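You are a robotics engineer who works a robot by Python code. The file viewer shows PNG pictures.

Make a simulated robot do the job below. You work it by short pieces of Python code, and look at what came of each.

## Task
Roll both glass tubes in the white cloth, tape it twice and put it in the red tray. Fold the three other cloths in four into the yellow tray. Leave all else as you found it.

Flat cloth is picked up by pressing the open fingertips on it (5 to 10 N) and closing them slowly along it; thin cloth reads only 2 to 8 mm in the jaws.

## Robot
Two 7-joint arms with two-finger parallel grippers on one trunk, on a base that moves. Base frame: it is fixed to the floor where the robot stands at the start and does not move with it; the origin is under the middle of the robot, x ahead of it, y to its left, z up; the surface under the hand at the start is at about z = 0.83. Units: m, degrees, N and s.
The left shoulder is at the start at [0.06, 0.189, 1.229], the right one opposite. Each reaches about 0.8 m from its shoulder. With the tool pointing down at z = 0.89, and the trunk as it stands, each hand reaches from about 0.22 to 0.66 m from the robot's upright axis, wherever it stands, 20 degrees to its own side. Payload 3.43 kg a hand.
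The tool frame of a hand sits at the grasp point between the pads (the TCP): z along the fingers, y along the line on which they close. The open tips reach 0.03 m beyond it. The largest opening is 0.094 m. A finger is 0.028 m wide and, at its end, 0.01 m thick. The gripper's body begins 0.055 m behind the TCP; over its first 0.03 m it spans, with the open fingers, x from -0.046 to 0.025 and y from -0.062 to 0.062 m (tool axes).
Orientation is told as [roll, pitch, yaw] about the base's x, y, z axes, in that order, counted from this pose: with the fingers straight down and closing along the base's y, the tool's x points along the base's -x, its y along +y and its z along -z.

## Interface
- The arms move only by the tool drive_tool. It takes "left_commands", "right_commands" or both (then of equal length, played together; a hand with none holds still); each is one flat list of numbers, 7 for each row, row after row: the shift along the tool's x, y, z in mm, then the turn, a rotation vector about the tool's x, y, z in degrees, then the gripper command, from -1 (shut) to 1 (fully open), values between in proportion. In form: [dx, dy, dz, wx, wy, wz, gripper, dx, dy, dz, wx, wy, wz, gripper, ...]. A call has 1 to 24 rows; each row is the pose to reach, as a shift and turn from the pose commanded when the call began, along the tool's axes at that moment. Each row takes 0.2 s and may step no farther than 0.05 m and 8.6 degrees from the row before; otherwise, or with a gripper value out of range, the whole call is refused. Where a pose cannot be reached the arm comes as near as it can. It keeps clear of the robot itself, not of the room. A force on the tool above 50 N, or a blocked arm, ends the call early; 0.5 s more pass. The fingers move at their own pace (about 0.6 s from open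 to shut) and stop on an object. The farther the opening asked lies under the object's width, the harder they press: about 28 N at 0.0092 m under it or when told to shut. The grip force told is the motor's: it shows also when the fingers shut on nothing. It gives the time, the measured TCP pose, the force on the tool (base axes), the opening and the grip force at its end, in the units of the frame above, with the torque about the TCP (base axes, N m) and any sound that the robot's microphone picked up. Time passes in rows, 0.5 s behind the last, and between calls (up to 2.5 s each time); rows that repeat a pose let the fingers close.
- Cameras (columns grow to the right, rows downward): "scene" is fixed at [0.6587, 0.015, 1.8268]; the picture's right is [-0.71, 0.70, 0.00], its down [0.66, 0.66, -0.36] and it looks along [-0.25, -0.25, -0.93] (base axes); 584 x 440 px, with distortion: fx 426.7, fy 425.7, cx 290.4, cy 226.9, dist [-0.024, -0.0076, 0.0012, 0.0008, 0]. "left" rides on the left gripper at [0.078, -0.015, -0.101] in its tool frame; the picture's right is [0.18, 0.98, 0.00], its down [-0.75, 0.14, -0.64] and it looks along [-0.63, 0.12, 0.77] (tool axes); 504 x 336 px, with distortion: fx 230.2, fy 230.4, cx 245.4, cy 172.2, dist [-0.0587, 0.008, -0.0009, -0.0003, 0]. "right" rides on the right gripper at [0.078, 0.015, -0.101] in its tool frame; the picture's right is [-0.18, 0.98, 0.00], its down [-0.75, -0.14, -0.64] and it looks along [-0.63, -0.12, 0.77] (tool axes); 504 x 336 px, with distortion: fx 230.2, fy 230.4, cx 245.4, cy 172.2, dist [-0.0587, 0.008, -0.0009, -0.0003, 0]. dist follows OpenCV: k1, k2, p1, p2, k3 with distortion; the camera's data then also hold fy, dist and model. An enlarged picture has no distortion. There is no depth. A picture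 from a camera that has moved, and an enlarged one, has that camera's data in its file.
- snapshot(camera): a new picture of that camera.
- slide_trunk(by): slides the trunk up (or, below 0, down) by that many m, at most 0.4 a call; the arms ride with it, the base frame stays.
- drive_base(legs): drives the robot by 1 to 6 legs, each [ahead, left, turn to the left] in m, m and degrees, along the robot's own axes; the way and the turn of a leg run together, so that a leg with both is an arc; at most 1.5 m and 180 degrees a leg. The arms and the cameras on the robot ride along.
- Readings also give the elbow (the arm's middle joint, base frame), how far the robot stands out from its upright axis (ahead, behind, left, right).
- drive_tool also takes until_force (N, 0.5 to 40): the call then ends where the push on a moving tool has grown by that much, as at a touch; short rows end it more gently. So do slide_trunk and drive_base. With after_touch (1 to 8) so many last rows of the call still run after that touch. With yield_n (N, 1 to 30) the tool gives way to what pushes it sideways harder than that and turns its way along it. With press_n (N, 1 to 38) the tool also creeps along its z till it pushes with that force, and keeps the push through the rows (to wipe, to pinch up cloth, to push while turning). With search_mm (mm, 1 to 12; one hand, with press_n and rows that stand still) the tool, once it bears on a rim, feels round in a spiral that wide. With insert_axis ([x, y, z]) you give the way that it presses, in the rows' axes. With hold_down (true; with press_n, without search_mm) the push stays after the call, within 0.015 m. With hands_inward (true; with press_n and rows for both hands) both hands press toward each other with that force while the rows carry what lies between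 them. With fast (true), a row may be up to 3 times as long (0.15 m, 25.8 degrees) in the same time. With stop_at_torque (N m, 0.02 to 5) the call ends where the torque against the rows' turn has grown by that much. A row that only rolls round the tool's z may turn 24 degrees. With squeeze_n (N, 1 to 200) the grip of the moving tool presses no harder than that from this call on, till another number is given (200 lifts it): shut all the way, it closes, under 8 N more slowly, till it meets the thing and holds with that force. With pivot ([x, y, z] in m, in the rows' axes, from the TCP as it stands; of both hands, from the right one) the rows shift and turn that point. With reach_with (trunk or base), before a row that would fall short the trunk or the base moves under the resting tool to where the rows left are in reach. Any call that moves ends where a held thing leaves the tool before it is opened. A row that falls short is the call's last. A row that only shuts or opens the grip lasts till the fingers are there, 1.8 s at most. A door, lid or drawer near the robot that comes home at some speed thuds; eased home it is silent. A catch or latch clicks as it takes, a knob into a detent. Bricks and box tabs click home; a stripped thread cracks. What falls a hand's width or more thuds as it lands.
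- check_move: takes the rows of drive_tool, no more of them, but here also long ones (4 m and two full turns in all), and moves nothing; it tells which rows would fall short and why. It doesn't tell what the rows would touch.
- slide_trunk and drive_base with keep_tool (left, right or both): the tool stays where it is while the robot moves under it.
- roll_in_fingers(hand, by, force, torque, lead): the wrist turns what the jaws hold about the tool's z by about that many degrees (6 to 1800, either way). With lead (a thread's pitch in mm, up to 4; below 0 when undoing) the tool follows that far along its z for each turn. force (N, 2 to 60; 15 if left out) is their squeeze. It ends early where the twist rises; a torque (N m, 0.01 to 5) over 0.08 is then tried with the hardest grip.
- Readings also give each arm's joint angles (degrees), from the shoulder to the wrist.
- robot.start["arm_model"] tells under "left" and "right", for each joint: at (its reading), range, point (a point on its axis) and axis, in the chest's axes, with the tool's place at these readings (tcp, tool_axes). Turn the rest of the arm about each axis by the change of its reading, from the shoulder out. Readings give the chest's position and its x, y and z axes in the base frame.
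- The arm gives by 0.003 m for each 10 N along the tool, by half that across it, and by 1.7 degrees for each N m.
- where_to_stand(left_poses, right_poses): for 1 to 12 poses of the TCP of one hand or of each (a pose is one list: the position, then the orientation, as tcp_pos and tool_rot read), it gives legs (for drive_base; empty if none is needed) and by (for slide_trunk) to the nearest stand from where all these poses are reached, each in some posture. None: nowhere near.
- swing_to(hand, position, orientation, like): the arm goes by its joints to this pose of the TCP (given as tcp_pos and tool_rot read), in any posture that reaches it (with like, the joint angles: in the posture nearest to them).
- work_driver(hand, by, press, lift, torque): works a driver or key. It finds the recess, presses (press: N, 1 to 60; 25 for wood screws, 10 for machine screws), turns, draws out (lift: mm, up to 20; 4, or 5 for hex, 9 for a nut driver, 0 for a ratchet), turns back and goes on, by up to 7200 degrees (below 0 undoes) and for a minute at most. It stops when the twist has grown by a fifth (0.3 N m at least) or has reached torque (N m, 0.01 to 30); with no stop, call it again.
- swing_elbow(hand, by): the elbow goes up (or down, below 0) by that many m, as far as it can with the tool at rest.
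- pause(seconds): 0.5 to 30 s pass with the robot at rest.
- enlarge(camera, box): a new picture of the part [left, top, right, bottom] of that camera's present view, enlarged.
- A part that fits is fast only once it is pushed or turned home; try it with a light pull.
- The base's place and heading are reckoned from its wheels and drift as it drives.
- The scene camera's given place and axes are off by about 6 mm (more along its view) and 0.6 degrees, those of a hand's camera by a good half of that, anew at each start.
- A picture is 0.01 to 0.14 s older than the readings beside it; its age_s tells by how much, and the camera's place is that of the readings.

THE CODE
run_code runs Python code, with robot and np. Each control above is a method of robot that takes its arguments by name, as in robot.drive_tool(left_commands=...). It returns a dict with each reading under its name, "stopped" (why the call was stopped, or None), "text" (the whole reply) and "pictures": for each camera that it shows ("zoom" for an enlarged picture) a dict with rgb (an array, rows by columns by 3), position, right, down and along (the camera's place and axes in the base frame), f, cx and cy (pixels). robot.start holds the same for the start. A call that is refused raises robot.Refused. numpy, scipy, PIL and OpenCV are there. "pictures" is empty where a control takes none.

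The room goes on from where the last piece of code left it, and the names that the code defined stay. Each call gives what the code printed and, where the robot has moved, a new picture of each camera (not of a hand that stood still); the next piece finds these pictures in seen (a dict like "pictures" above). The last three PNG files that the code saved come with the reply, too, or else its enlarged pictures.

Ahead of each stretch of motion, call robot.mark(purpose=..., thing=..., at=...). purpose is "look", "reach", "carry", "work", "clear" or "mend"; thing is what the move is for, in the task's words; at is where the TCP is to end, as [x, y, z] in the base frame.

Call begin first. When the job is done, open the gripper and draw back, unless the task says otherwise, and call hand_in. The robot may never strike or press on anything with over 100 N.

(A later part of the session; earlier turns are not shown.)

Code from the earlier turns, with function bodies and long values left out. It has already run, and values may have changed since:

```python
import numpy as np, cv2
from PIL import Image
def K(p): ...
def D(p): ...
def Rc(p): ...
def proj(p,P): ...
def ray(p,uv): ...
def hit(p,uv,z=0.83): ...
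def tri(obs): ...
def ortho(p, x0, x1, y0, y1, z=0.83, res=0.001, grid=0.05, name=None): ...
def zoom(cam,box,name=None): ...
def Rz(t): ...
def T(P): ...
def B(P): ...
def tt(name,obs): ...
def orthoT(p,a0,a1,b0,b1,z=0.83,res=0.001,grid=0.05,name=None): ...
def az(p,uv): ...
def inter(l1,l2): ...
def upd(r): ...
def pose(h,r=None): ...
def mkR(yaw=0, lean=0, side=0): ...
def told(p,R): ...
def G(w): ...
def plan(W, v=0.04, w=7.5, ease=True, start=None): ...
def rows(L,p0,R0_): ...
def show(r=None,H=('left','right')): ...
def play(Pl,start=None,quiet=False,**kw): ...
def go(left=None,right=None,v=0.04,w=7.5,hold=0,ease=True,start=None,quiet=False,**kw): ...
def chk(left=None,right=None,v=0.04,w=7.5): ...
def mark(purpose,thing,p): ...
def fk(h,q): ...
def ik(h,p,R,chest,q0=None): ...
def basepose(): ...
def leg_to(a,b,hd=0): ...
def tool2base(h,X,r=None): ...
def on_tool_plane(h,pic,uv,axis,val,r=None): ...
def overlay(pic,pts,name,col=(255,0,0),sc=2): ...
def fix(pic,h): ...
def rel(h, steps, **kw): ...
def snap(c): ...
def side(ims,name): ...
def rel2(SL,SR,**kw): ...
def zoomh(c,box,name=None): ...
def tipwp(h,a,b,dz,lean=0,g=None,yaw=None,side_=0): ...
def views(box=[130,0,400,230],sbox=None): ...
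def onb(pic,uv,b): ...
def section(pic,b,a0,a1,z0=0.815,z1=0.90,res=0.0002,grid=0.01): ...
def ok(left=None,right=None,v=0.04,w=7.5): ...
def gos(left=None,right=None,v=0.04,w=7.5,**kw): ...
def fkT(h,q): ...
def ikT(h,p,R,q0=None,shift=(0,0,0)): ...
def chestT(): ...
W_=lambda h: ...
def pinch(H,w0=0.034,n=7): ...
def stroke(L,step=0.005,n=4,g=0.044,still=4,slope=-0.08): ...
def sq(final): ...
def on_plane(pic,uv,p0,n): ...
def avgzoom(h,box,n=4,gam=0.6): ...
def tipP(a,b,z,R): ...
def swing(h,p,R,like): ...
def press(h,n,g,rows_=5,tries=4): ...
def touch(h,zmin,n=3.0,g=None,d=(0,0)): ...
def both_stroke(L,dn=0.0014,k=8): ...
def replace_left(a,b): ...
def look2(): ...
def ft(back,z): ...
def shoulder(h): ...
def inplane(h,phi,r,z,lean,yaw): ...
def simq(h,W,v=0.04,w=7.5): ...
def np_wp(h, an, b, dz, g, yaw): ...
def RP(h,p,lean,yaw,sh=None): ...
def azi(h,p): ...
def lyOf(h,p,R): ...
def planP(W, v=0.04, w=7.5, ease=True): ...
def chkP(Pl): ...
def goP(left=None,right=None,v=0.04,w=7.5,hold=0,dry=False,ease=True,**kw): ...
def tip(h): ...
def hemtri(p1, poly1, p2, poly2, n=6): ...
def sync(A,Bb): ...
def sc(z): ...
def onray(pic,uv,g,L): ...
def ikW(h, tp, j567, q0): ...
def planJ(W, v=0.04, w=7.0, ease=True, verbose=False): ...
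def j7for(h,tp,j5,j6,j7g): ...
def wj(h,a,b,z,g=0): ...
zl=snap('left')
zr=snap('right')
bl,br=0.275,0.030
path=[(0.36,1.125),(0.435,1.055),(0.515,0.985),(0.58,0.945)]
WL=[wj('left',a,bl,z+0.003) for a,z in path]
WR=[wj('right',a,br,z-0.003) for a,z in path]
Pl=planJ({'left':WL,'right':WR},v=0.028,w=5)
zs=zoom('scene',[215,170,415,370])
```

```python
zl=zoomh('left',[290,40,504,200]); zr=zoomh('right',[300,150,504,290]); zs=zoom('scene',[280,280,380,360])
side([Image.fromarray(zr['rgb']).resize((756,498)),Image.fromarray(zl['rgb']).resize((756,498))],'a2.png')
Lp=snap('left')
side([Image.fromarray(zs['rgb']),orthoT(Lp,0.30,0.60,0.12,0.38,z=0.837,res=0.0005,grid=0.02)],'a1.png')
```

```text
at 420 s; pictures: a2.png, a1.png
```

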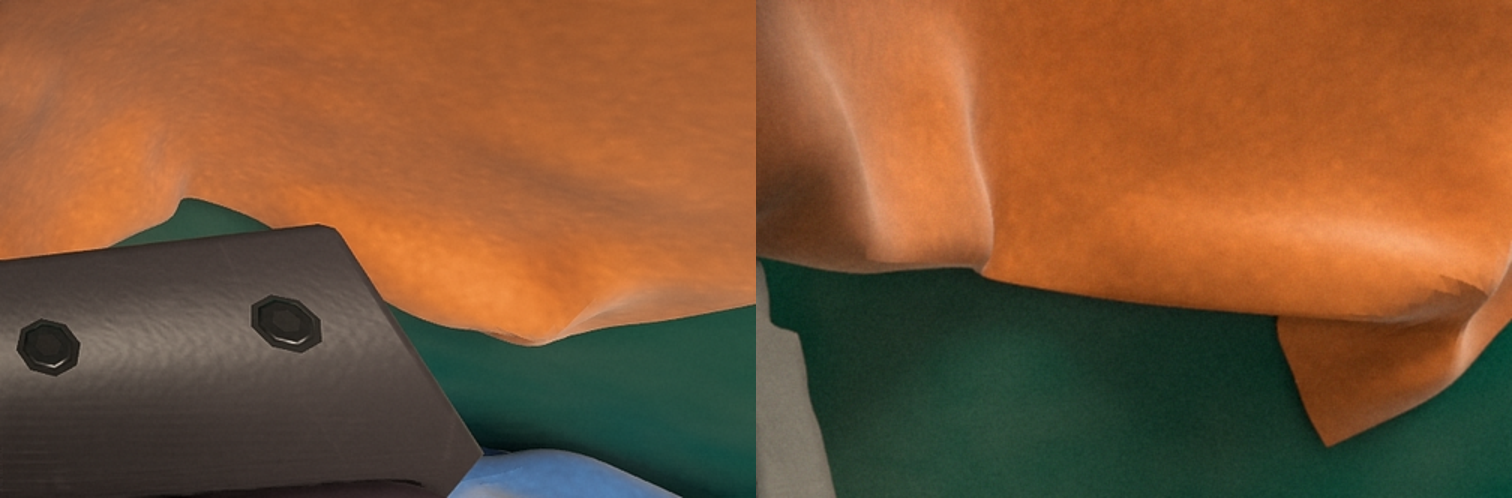

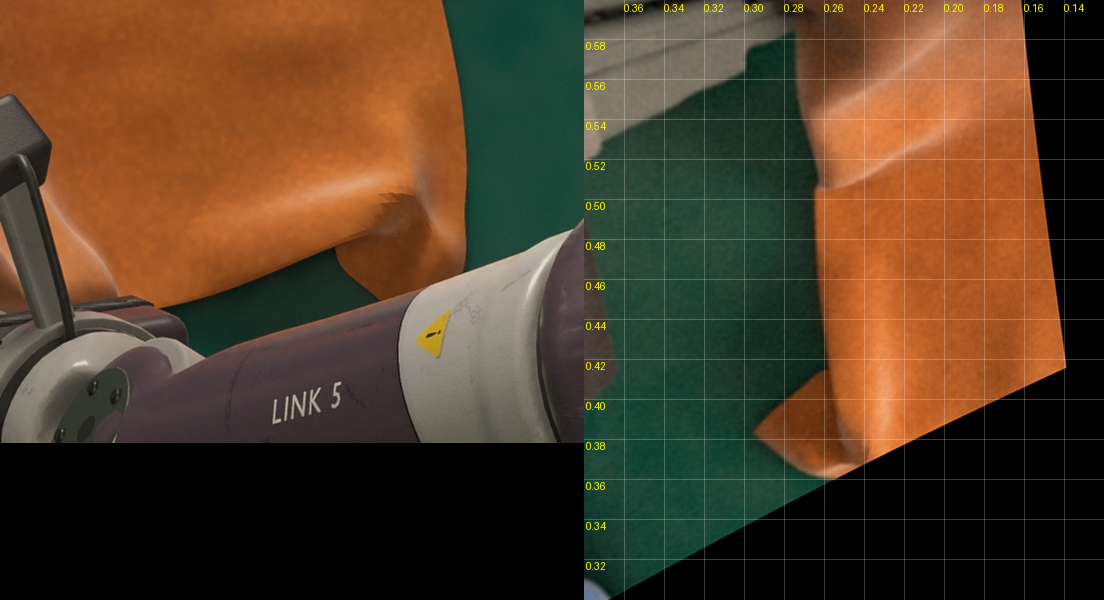

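```python
path=[(0.595,0.985,-0.018),(0.60,1.035,-0.03)]
WL=[wj('left',a,bl+d,z+0.003) for a,z,d in path]; WR=[wj('right',a,br+d,z-0.003) for a,z,d in path]
Pl=planJ({'left':WL,'right':WR},v=0.025,w=5)
if chkP(Pl):
    mark('mend','the tucked corner of the orange cloth',Pl['left'][-1][0]); play(Pl)
zs=zoom('scene',[215,170,415,370]); Lp=snap('left')
side([orthoT(Lp,0.30,0.62,0.10,0.36,z=0.837,res=0.0005,grid=0.02),orthoT(sc(zs),0.25,0.65,-0.05,0.36,z=0.833,res=0.0006,grid=0.02)],'a1.png')
```

```text
5 rows: every row is in reach
left p [0.5865 0.2548 1.0631] z [ 0.39 -0.33 -0.86] y [-0.91  0.   -0.42] F [-0.2  0.2  0. ] open 0.0064 grip 6.3 q [-4.5, 52.2, 13.6, 76.1, -123.9, -20.8, -139.9]
right p [ 0.5807 -0.0077  1.0543] z [ 0.61  0.25 -0.75] y [-0.78  0.   -0.63] F [-0.6 -0.2  0.4] open 0.002 grip 28.0 q [5.4, 43.7, 28.5, 79.3, 116.3, 20.1, 147.8]
at 423 s; pictures: scene, right, left, a1.png
```

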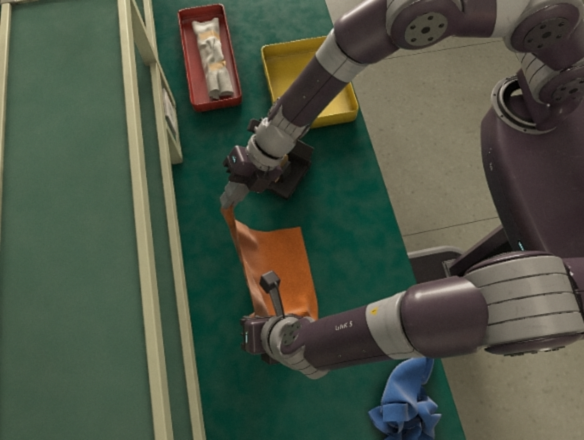

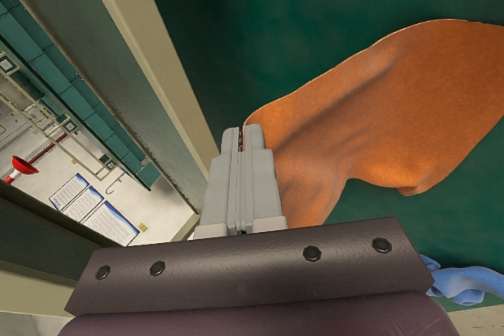

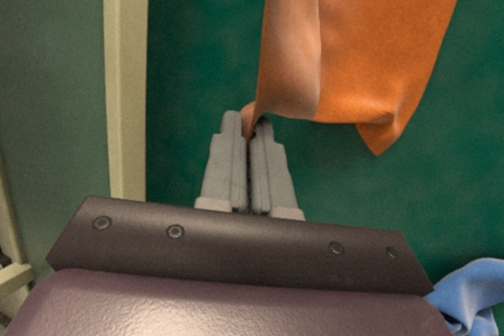

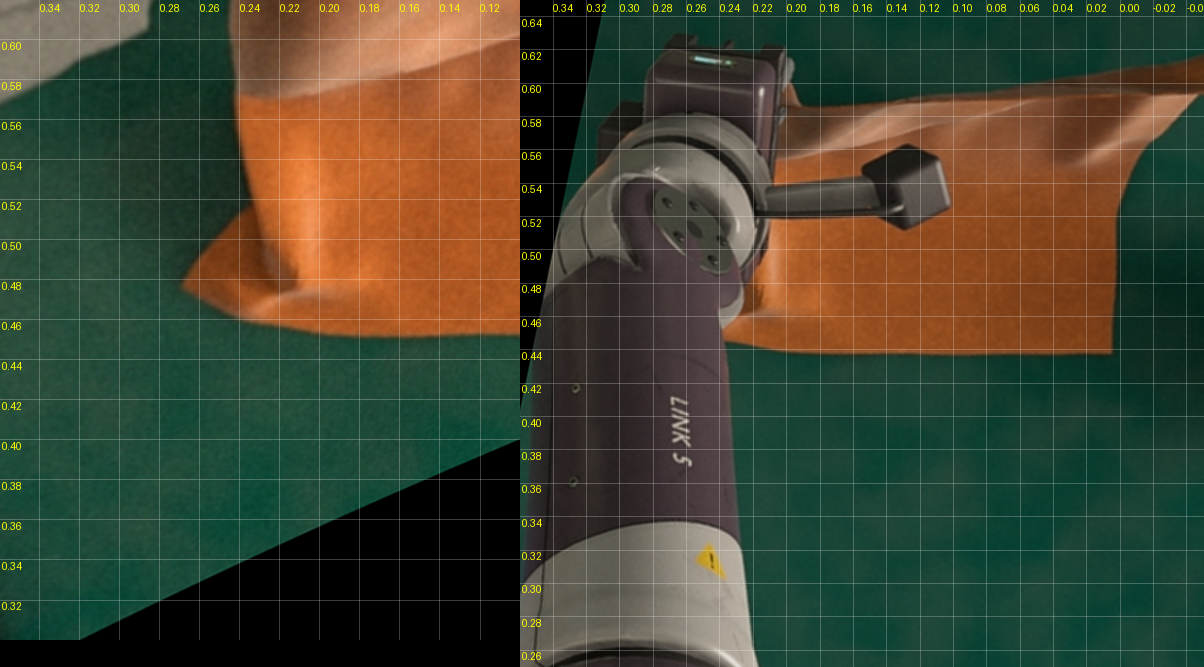

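```python
path=[(0.595,1.11,-0.015),(0.575,1.165,0.0)]
WL=[wj('left',a,bl+d,z+0.003) for a,z,d in path]; WR=[wj('right',a,br+d,z-0.003) for a,z,d in path]
Pl=planJ({'left':WL,'right':WR},v=0.03,w=5,verbose=True)
if chkP(Pl):
    mark('mend','the tucked corner of the orange cloth',Pl['left'][-1][0]); play(Pl)
```

```text
left [0.598 0.245 1.037] [  -5.   53.   14.   76. -124.  -21. -140.] z [ 0.39 -0.33 -0.86] x [-0.14 -0.94  0.3 ]
left [0.595 0.26  1.112] [  -3.   42.   13.   84. -125.  -21. -140.] z [ 0.45 -0.32 -0.83] x [-0.15 -0.95  0.28]
left [0.575 0.275 1.168] [  -2.   31.   12.   92. -125.  -21. -141.] z [ 0.49 -0.31 -0.81] x [-0.16 -0.95  0.27]
right [ 0.599 -0.     1.032] [  6.  44.  28.  79. 116.  20. 148.] z [ 0.61  0.25 -0.75] x [ 0.15 -0.97 -0.2 ]
right [0.595 0.015 1.106] [  4.  33.  28.  87. 115.  20. 150.] z [ 0.65  0.26 -0.71] x [ 0.18 -0.97 -0.19]
right [0.575 0.03  1.162] [  3.  23.  27.  94. 115.  20. 151.] z [ 0.68  0.28 -0.68] x [ 0.19 -0.96 -0.2 ]
6 rows: every row is in reach
left p [0.5595 0.2844 1.1923] z [ 0.5  -0.31 -0.81] y [-0.85  0.   -0.52] F [-0.3  0.1  0.1] open 0.0064 grip 6.8 q [-1.7, 30.1, 14.2, 91.2, -125.3, -20.8, -141.2]
right p [0.5548 0.0224 1.1826] z [ 0.67  0.28 -0.68] y [-0.71 -0.   -0.7 ] F [-0.4  0.2 -0.1] open 0.002 grip 28.4 q [2.6, 23.1, 26.5, 95.1, 114.9, 20.3, 151.5]
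at 425 s; pictures: scene, right, left
```

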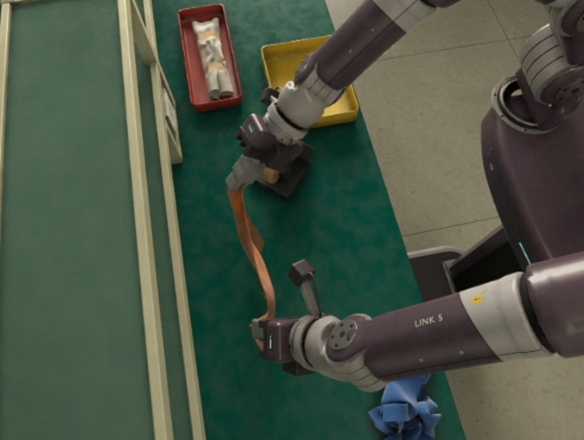

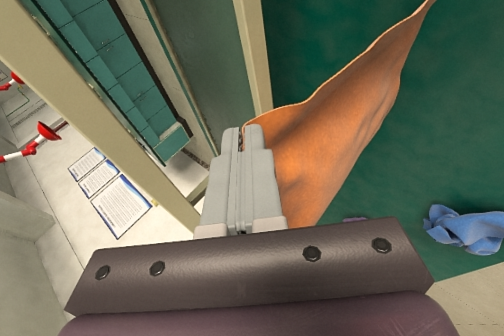

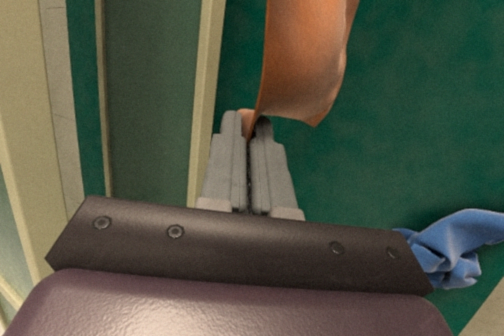

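```python
zs=zoom('scene',[170,170,340,360]); zl=snap('left'); zr=snap('right')
side([Image.fromarray(zr['rgb']).resize((756,498)),Image.fromarray(zl['rgb']).resize((756,498))],'a2.png')
Image.fromarray(zs['rgb']).resize((876,664)).save('a1.png')
```

```text
at 427 s; pictures: a2.png, a1.png
```

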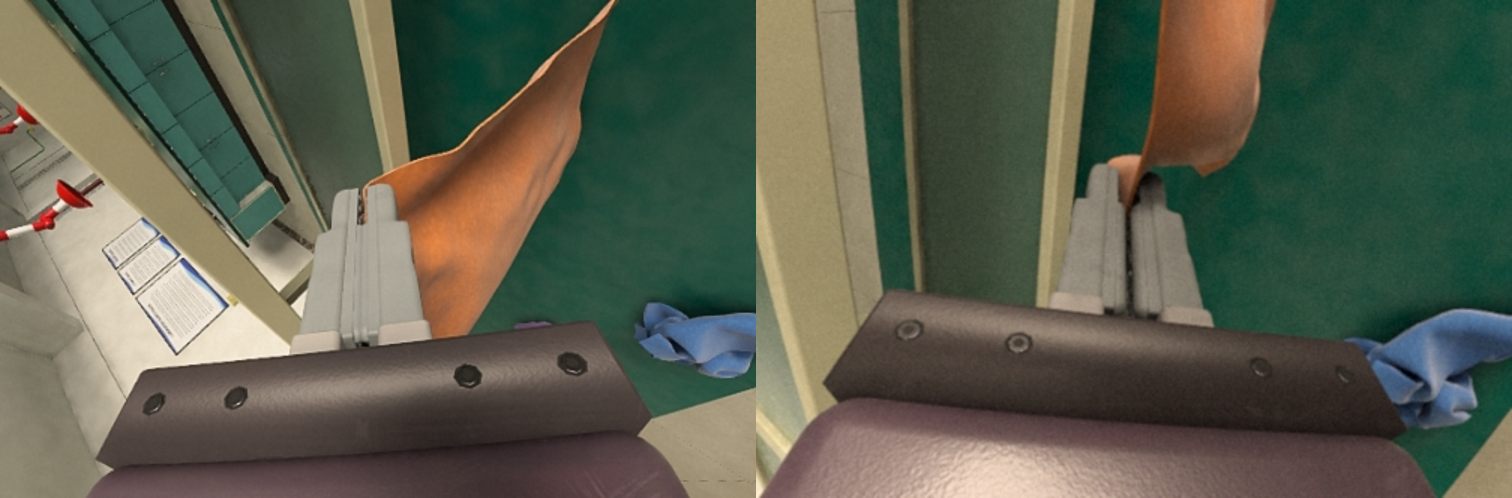

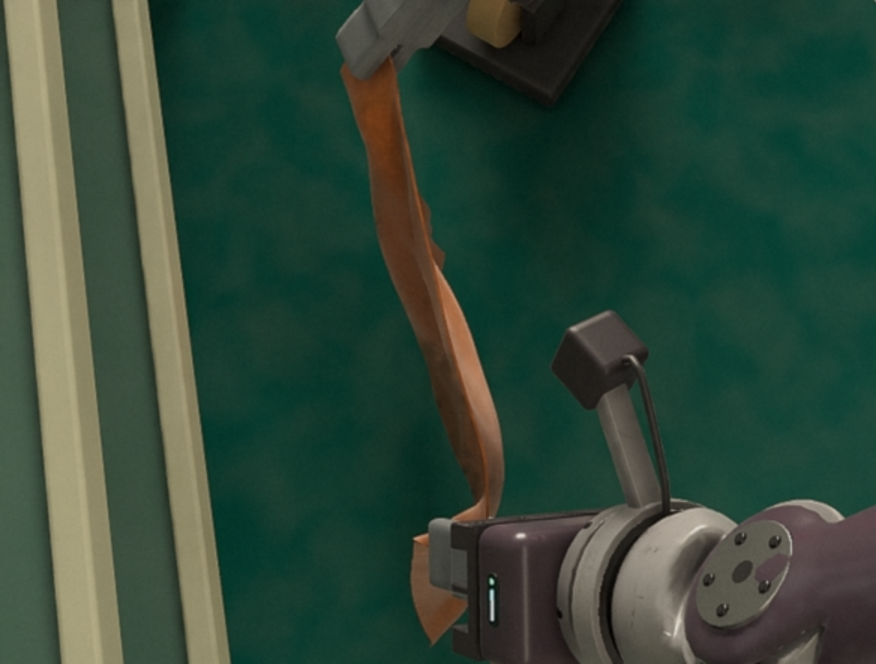

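```python
path=[(0.53,1.122),(0.455,1.052),(0.375,0.985),(0.315,0.948)]
WL=[wj('left',a,bl,z+0.003) for a,z in path]; WR=[wj('right',a,br,z-0.003) for a,z in path]
Pl=planJ({'left':WL,'right':WR},v=0.028,w=5)
if chkP(Pl):
    mark('work','lay the orange cloth down',Pl['left'][-1][0]); play(Pl)
zs=zoom('scene',[225,170,425,370]); 
side([Image.fromarray(zs['rgb']),orthoT(sc(zs),0.25,0.65,-0.05,0.36,z=0.833,res=0.0006,grid=0.02)],'a1.png')
```

```text
13 rows: every row is in reach
left p [0.3207 0.2827 0.9788] z [-0.15 -0.28 -0.95] y [-0.99 -0.    0.15] F [-0.6 -0.2  0.2] open 0.0064 grip 6.5 q [-3.4, 41.2, 29.9, 104.0, -125.4, -21.1, -139.0]
right p [0.3127 0.0212 0.9736] z [ 0.11  0.3  -0.95] y [-0.99  0.01 -0.11] F [-0.4  0.   0.2] open 0.002 grip 27.7 q [4.9, 33.0, 42.5, 108.3, 115.3, 19.7, 148.4]
at 433 s; pictures: scene, right, left, a1.png
```

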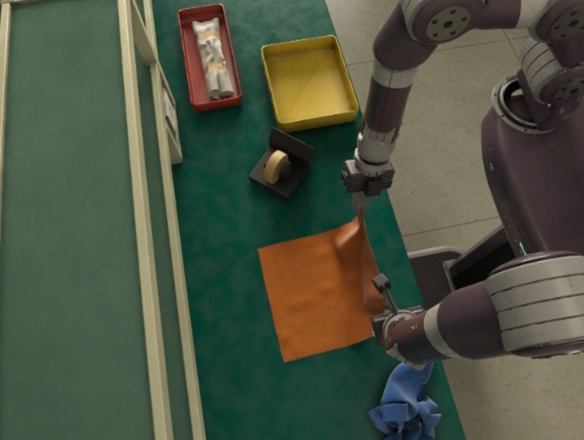

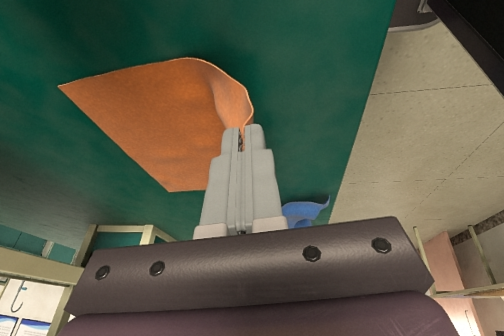

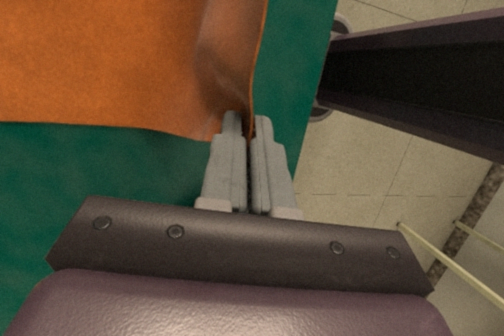

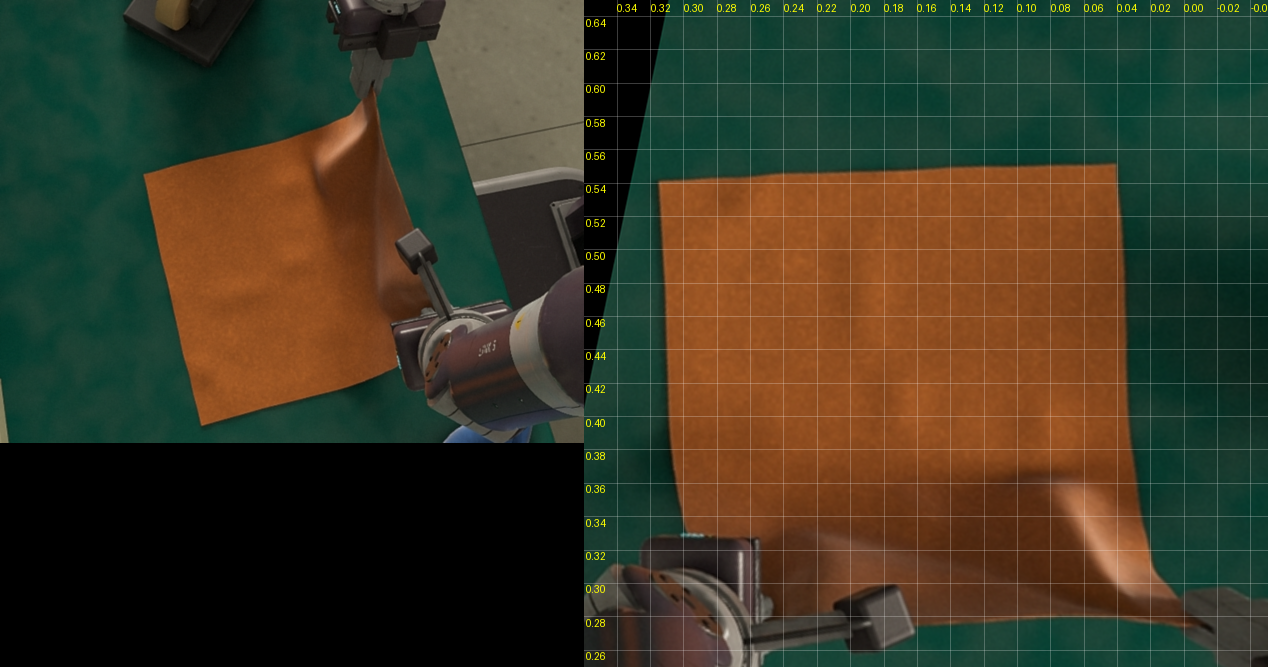

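```python
FL=np.array([0.541,0.299]); FR=np.array([0.551,0.055])
path=[(-0.155,0.945,-0.012),(-0.085,0.912,-0.004),(-0.04,0.872,0)]
WL=[wj('left',FL[0]+a,FL[1]+d,z+0.003) for a,z,d in path]; WR=[wj('right',FR[0]+a,FR[1]+d,z-0.003) for a,z,d in path]
Pl=planJ({'left':WL,'right':WR},v=0.028,w=5)
if chkP(Pl):
    mark('work','fold the orange cloth in half',Pl['left'][-1][0]); play(Pl)
zs=zoom('scene',[225,190,405,390]); Lp=snap('left'); Rp_=snap('right')
side([Image.fromarray(zs['rgb']),orthoT(sc(zs),0.30,0.65,-0.02,0.38,z=0.833,res=0.0006,grid=0.02)],'a1.png')
side([orthoT(Lp,0.44,0.60,0.20,0.36,z=0.836,res=0.0003,grid=0.01),orthoT(Rp_,0.44,0.60,-0.01,0.15,z=0.829,res=0.0003,grid=0.01)],'a2.png')
```

```text
9 rows: every row is in reach
left p [0.4966 0.3081 0.9033] z [ 0.16 -0.3  -0.94] y [-0.99 -0.   -0.16] F [-0.8 -0.1  0.4] open 0.0064 grip 6.7 q [1.1, 65.7, 22.8, 69.9, -124.4, -21.2, -144.6]
right p [0.5003 0.046  0.8955] z [ 0.38  0.31 -0.87] y [-0.92 -0.   -0.4 ] F [0.2 0.  0.3] open 0.002 grip 28.2 q [0.1, 62.7, 31.0, 72.4, 116.8, 20.6, 151.2]
at 436 s; pictures: scene, right, left, a1.png, a2.png
```

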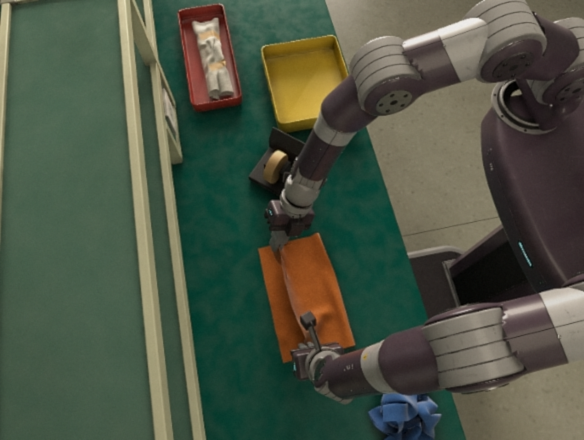

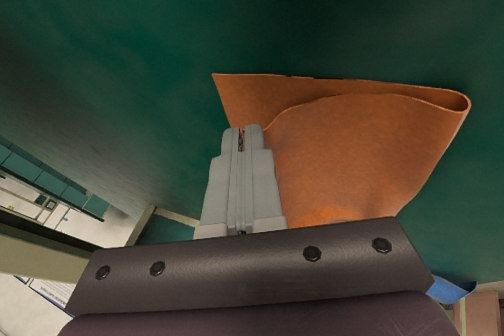

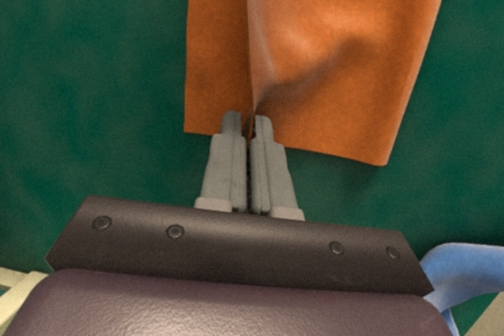

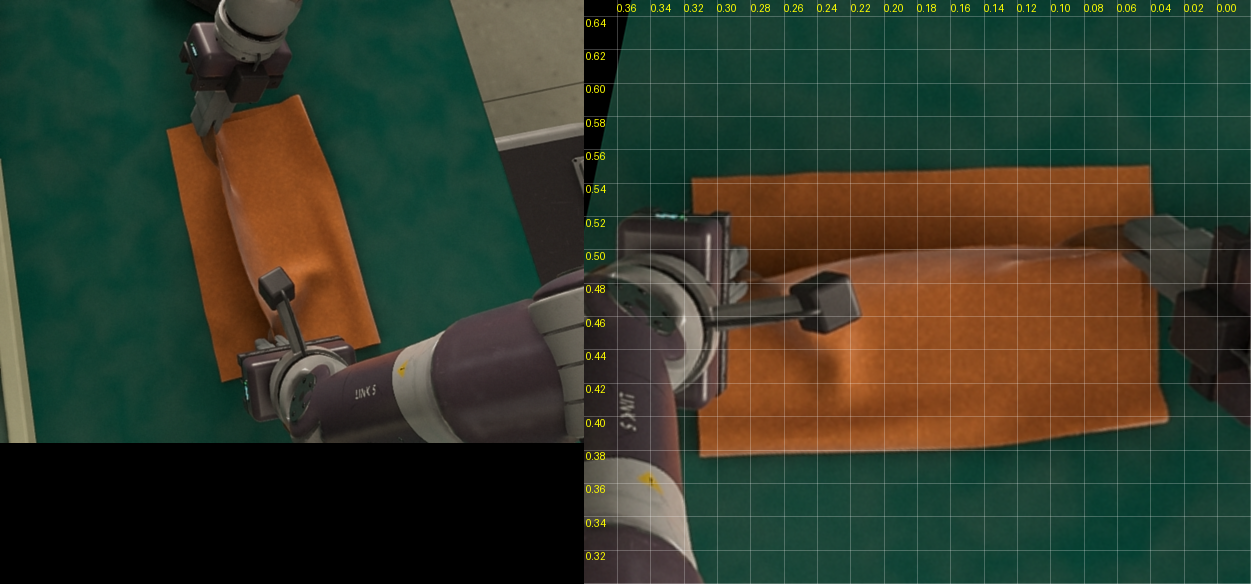

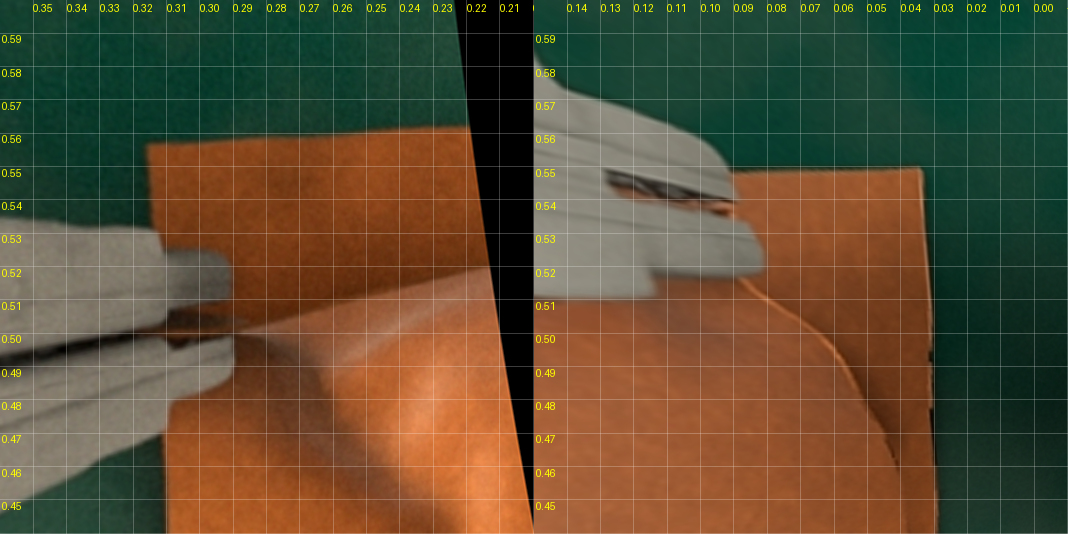

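```python
WL=[wj('left',0.522,0.298,0.862),wj('left',0.533,0.298,0.849)]; WR=[wj('right',0.521,0.052,0.855),wj('right',0.526,0.051,0.842)]
Pl=planJ({'left':WL,'right':WR},v=0.015,w=5)
if chkP(Pl):
    mark('work','fold the orange cloth in half',Pl['left'][-1][0]); play(Pl)
zs=zoom('scene',[225,190,405,390]); Lp=snap('left'); Rp_=snap('right')
side([Image.fromarray(zs['rgb']),orthoT(sc(zs),0.30,0.65,-0.02,0.38,z=0.833,res=0.0006,grid=0.02)],'a1.png')
side([orthoT(Lp,0.44,0.60,0.20,0.36,z=0.836,res=0.0003,grid=0.01),orthoT(Rp_,0.44,0.60,-0.01,0.15,z=0.829,res=0.0003,grid=0.01)],'a2.png')
```

```text
4 rows: every row is in reach
left p [0.5263 0.3065 0.8774] z [ 0.22 -0.29 -0.93] y [-0.97  0.   -0.23] F [-0.5 -0.5  0.3] open 0.0064 grip 7.3 q [0.8, 75.5, 14.3, 66.5, -120.7, -20.0, -148.4]
right p [0.5144 0.0412 0.868 ] z [ 0.4   0.3  -0.87] y [-0.91 -0.   -0.42] F [-0.2  0.2  0.4] open 0.002 grip 27.9 q [0.5, 69.0, 28.9, 66.7, 116.4, 20.0, 151.4]
at 437 s; pictures: scene, right, left, a1.png, a2.png
```

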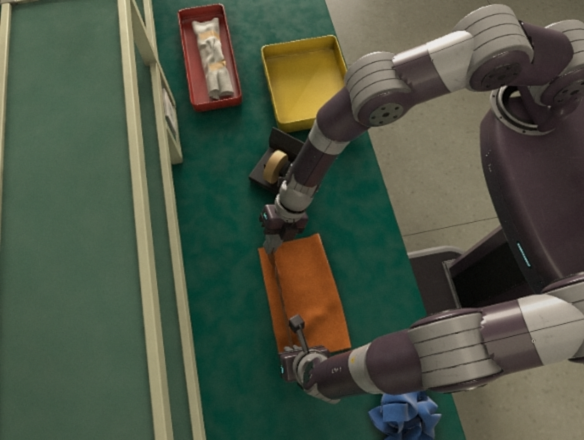

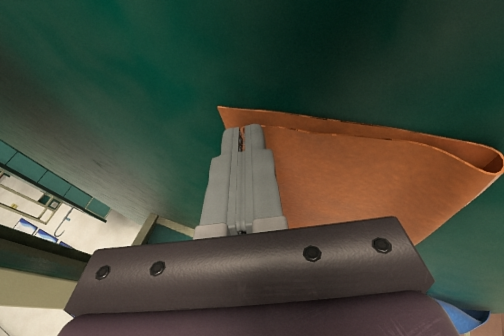

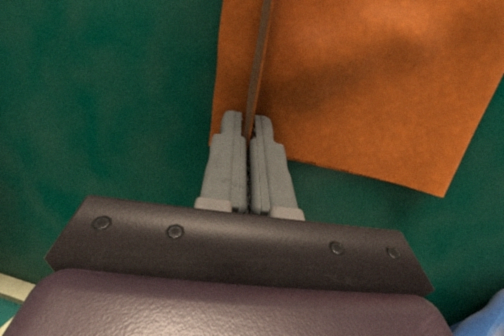

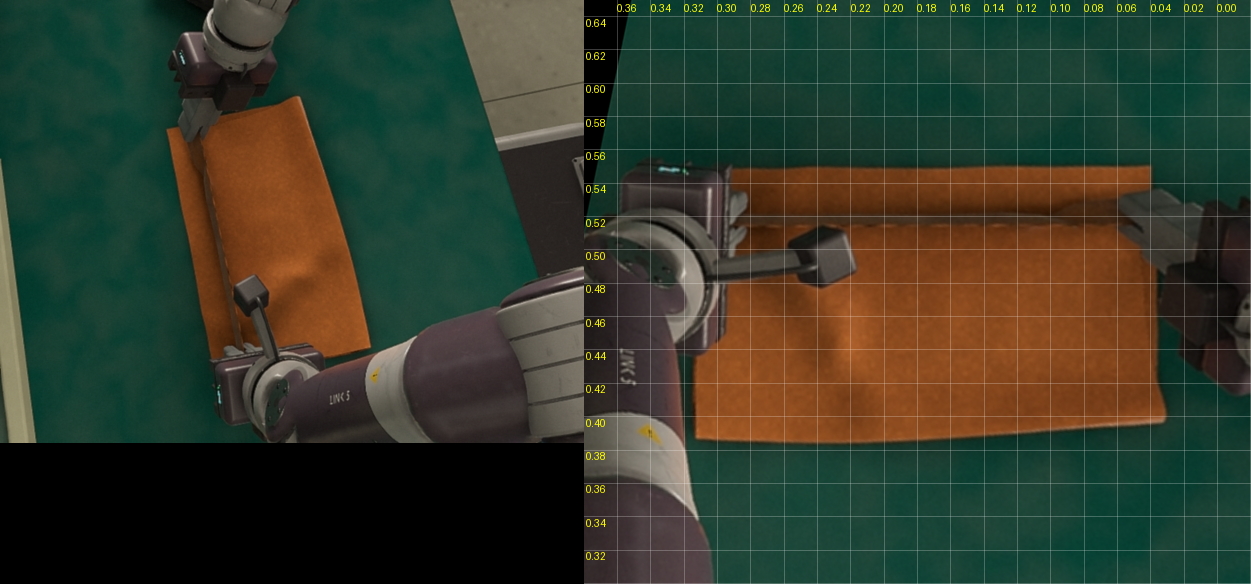

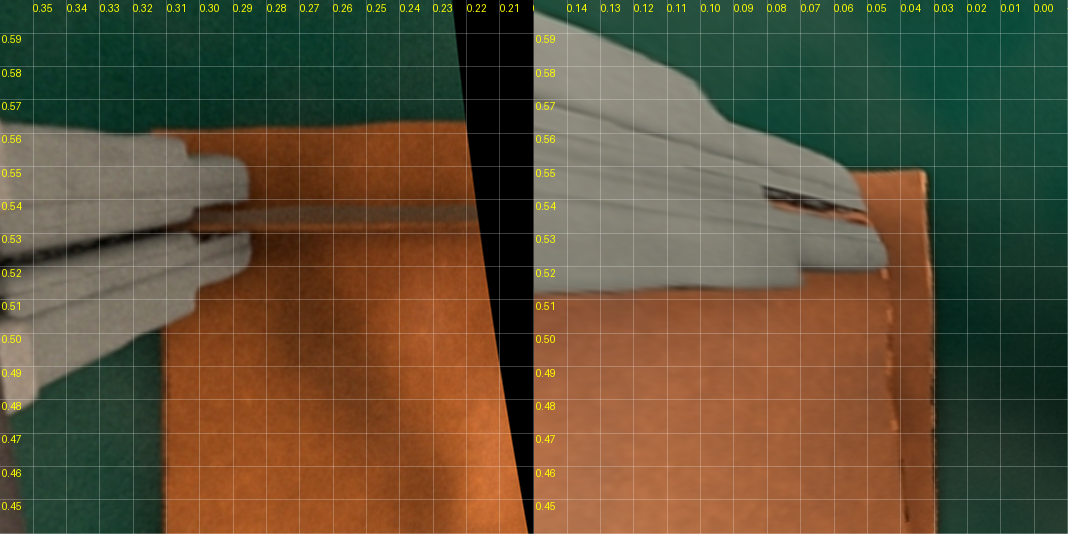

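```python
S_={}
for h in ('left','right'):
    p,R=pose(h); y=R[:,1]*np.sign(R[0,1]); S_[h]=[(y*0.008,0.02),(y*0.017,0.038),(y*0.022+[0,0,0.002],0.046),(y*0.024+[0,0,0.016],0.046),(y*0.018+[0,0,0.045],0.046)]
mark('clear','the orange cloth',pose('left')[0]+[0.02,0,0.05])
r=rel2(S_['left'],S_['right'])
zs=zoom('scene',[225,190,405,390])
side([Image.fromarray(zs['rgb']),orthoT(sc(zs),0.30,0.65,-0.02,0.38,z=0.833,res=0.0006,grid=0.02)],'a1.png')
```

```text
left p [0.5435 0.3061 0.927 ] z [ 0.22 -0.29 -0.93] y [-0.97 -0.   -0.23] F [-0.3 -0.2  0.3] open 0.0455 grip 0.0 q [0.8, 71.0, 9.8, 70.9, -129.9, -22.7, -138.5]
right p [0.5297 0.0415 0.9204] z [ 0.4   0.3  -0.87] y [-0.91 -0.   -0.42] F [-0.3 -0.2  0. ] open 0.0462 grip 0.1 q [0.3, 63.6, 22.6, 75.2, 107.8, 18.6, 160.6]
at 438 s; pictures: scene, right, left, a1.png
```

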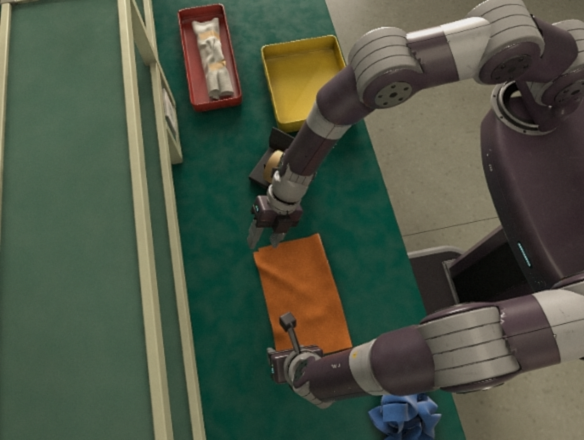

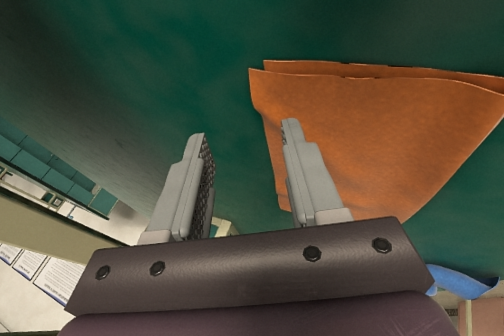

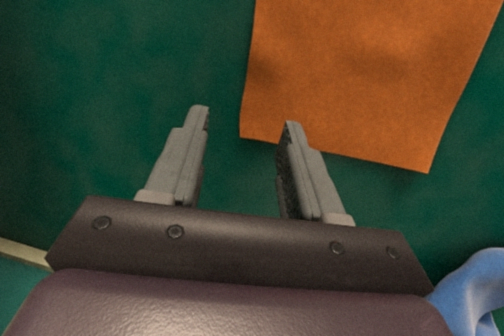

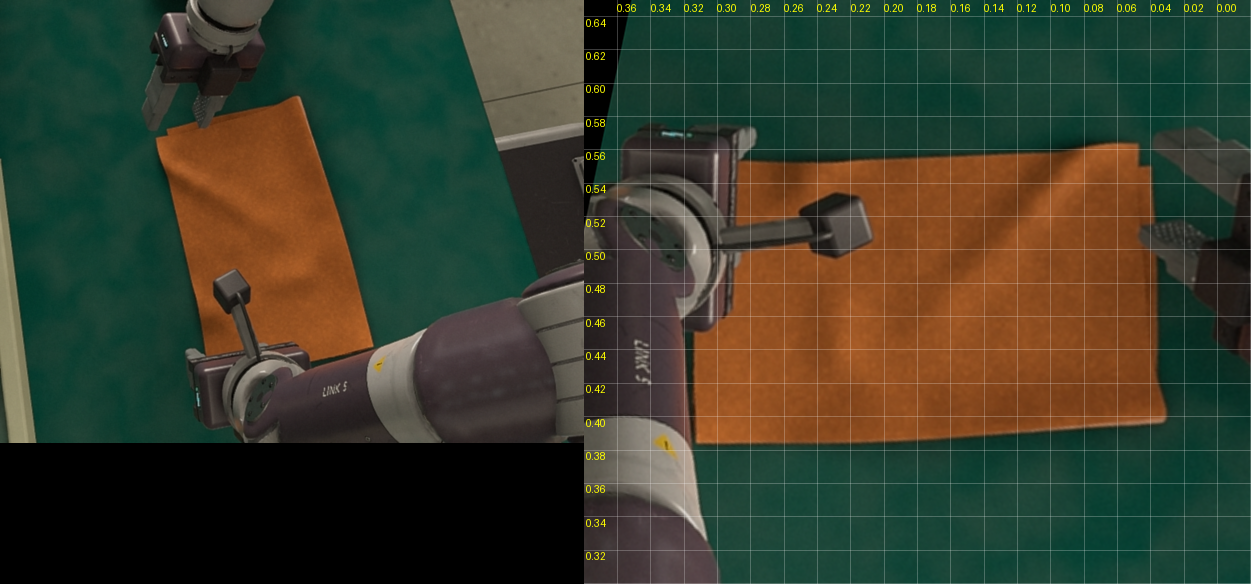

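```python
bm=0.177
WL=[((0.54,0.30,0.93),-65,-20,-150,0.04),((0.54,0.29,0.955),0,-17,-160,0.04),((0.535,0.25,0.95),0,4,-160,0.04),((0.533,bm+0.01,0.895),0,29,-160,0.04)]
WR=[((0.49,0.06,0.92),65,20,120,0.04),((0.45,0.08,0.93),25,18,85,0.04),((0.425,0.12,0.92),5,15,50,0.04),((0.415,bm-0.005,0.885),-5,13,30,0.04)]
Pl=planJ({'left':WL,'right':WR},v=0.03,w=7.5,verbose=True); chkP(Pl)
```

```text
left [0.55  0.297 0.899] [   1.   71.   10.   71. -130.  -23. -138.] z [ 0.22 -0.29 -0.93] x [-0.07 -0.96  0.29]
left [0.54 0.3  0.93] [   1.   61.   15.   87.  -65.  -20. -150.] z [ 0.42 -0.3  -0.86] x [ 0.68 -0.52  0.52]
left [0.54  0.29  0.955] [  -8.   55.   16.   94.    0.  -17. -160.] z [ 0.52 -0.07 -0.85] x [0.84 0.23 0.49]
left [0.535 0.248 0.95 ] [ -12.   58.   12.   85.    0.    5. -160.] z [ 0.33 -0.08 -0.94] x [0.94 0.14 0.32]
left [0.533 0.187 0.895] [ -19.   76.    7.   61.    0.   29. -160.] z [ 0.12 -0.04 -0.99] x [0.99 0.02 0.12]
right [0.542 0.05  0.894] [  0.  64.  23.  75. 108.  19. 161.] z [ 0.4   0.3  -0.87] x [ 0.13 -0.95 -0.27]
right [0.49 0.06 0.92] [ -1.  57.  23.  81.  65.  20. 120.] z [ 0.19  0.31 -0.93] x [ 0.98 -0.06  0.18]
right [0.449 0.081 0.93 ] [-9. 52. 23. 84. 24. 18. 84.] z [ 0.05  0.14 -0.99] x [0.14 0.98 0.14]
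right [0.425 0.121 0.919] [-18.  53.  23.  86.   5.  15.  49.] z [ 0.05  0.04 -1.  ] x [-0.82  0.58 -0.02]
right [0.415 0.172 0.885] [-27.  59.  23.  80.  -5.  13.  30.] z [ 0.08  0.02 -1.  ] x [-1.   -0.02 -0.08]
37 rows: right hand would fall short: row 17, 18, 19, 20, 21, 22, 23, 24 (row 17: joint 5, 7 at its end (1 is at the shoulder); short by 0.005 m and 115.0 degrees; another posture of the arm reaches the last pose; with reach_with the robot looks for a place from which the rows are in reach)
at 438 s; pictures: scene
```

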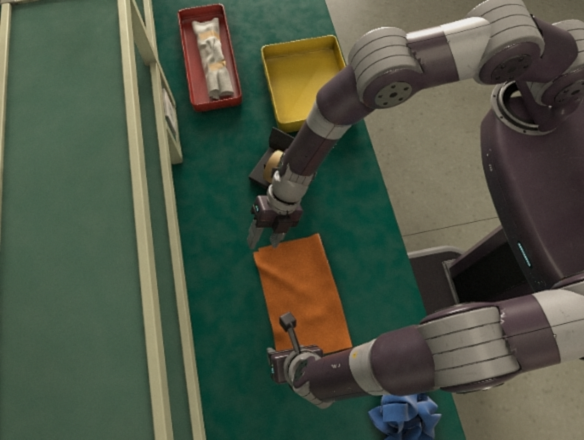

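```python
def rowsU(L,p0,R0_):
    o=np.array(rows(L,p0,R0_)).reshape(-1,7); prev=np.zeros(3)
    for x in o:
        v=x[3:6]; n=np.linalg.norm(v)
        if n>1e-6:
            alt=v*(n-360)/n
            if np.linalg.norm(alt-prev)<np.linalg.norm(v-prev): x[3:6]=alt
        prev=x[3:6].copy()
    return [float(v) for v in o.ravel()]
def chkP(Pl):
    N=len(next(iter(Pl.values()))); idx=np.unique(np.linspace(0,N-1,min(N,24)).round().astype(int))
    r=robot.check_move(**{h+'_commands':rowsU([Pl[h][i] for i in idx],*pose(h)) for h in Pl}); print(N,'rows:',r['text']); return r['text'].strip().startswith('every row is in reach')
chkP(Pl)
```

```text
37 rows: every row is in reach
at 438 s; pictures: scene
```

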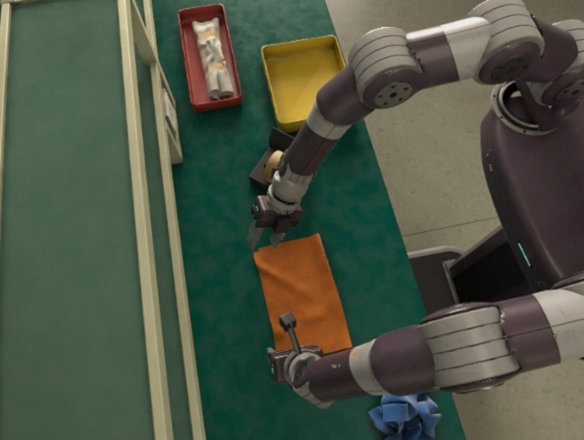

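```python
mark('reach','the midline of the orange cloth',Pl['left'][-1][0])
r=play(Pl)
Lp=snap('left'); Rp_=snap('right'); zs=zoom('scene',[225,190,405,390])
side([orthoT(Lp,0.36,0.60,0.0,0.36,z=0.836,res=0.0005,grid=0.02),orthoT(Rp_,0.36,0.60,0.0,0.36,z=0.829,res=0.0005,grid=0.02)],'a2.png')
orthoT(sc(zs),0.30,0.65,-0.02,0.38,z=0.833,res=0.0006,grid=0.02,name='a1.png')
```

```text
left p [0.5297 0.1882 0.9241] z [ 0.12 -0.04 -0.99] y [ 0.01 -1.    0.04] F [-0.4  0.1  0.3] open 0.0396 grip 0.0 q [-18.9, 66.2, 33.2, 38.2, -0.1, 34.9, -160.1]
right p [0.4134 0.1725 0.9144] z [ 0.08  0.02 -1.  ] y [-0.02  1.    0.02] F [-0.  -0.5  0.2] open 0.0403 grip 0.1 q [-26.7, 58.7, 25.2, 78.1, -4.6, 13.3, 29.9]
at 447 s; pictures: scene, right, left, a2.png, a1.png
```

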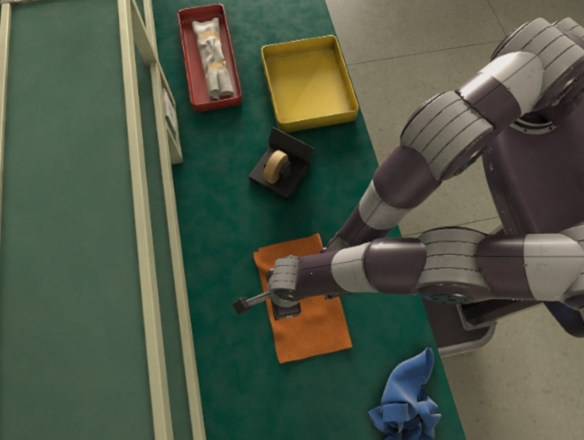

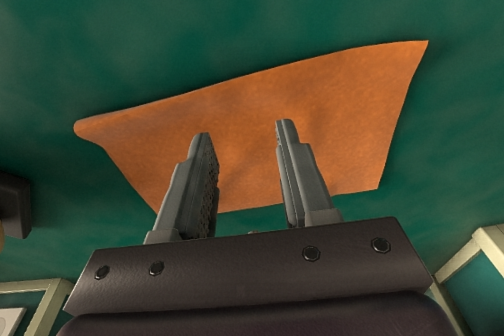

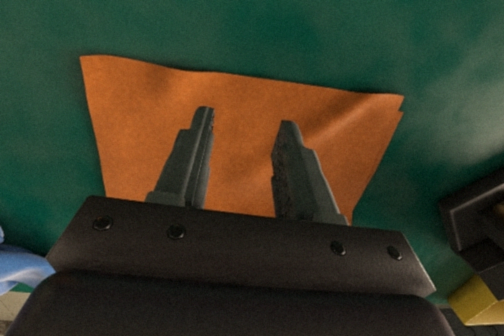

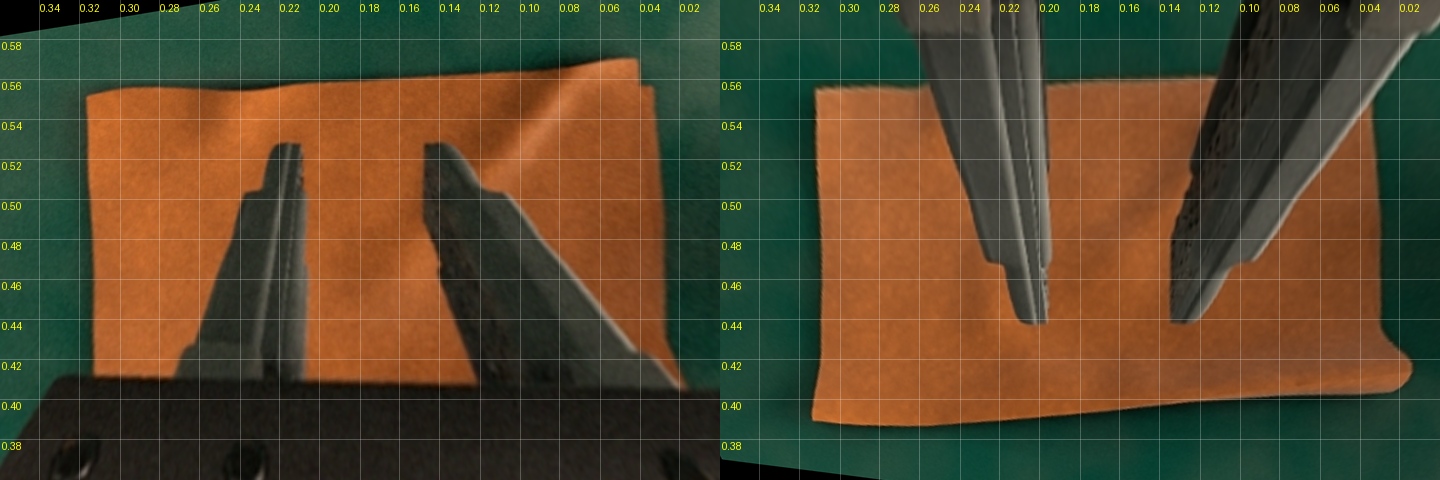

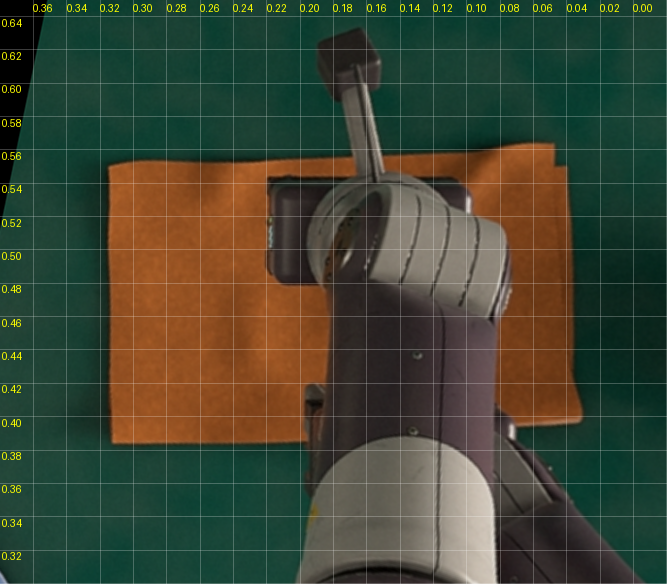

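```python
wl=tipwp('left',0.534,0.177,0.006,3,0.04,-179,0); wr=tipwp('right',0.419,0.171,0.006,4,0.04,1,0)
mark('reach','the midline of the orange cloth',wl[0])
gos(left=[wl],right=[wr],v=0.025)
print(tip('left'),tip('right'))
st=[([0,0,0],0.04)]*5
r=rel2(st,st,press_n=7,squeeze_n=200); print(tip('left'),tip('right'))
```

```text
4 rows: every row is in reach
left p [0.5326 0.1771 0.8711] z [ 0.05 -0.   -1.  ] y [ 0.02 -1.    0.  ] F [-0.6 -0.2  0.4] open 0.0396 grip 0.1 q [-20.3, 91.9, 3.7, 40.1, -1.6, 41.3, -157.1]
right p [0.4168 0.1706 0.8628] z [ 0.07 -0.   -1.  ] y [-0.01  1.   -0.  ] F [-0.2 -0.4  0.4] open 0.0403 grip 0.0 q [-26.6, 67.7, 26.8, 67.4, -7.7, 14.4, 32.9]
[0.5342 0.1771 0.8411] [0.4189 0.1706 0.8329]
left p [0.5338 0.1768 0.8678] z [ 0.05 -0.   -1.  ] y [ 0.02 -1.    0.  ] F [-2.5  0.6  6.8] open 0.0396 grip 0.0 q [-20.2, 94.0, 2.6, 38.0, -1.4, 42.4, -157.4]
right p [0.417  0.1706 0.8582] z [ 0.07 -0.   -1.  ] y [-0.02  1.   -0.  ] F [-0.9 -1.   6.5] open 0.0403 grip 0.5 q [-26.6, 69.0, 26.4, 66.3, -7.4, 14.7, 32.6]
[0.5355 0.1767 0.8378] [0.4191 0.1705 0.8283]
at 450 s; pictures: scene, right, left
```

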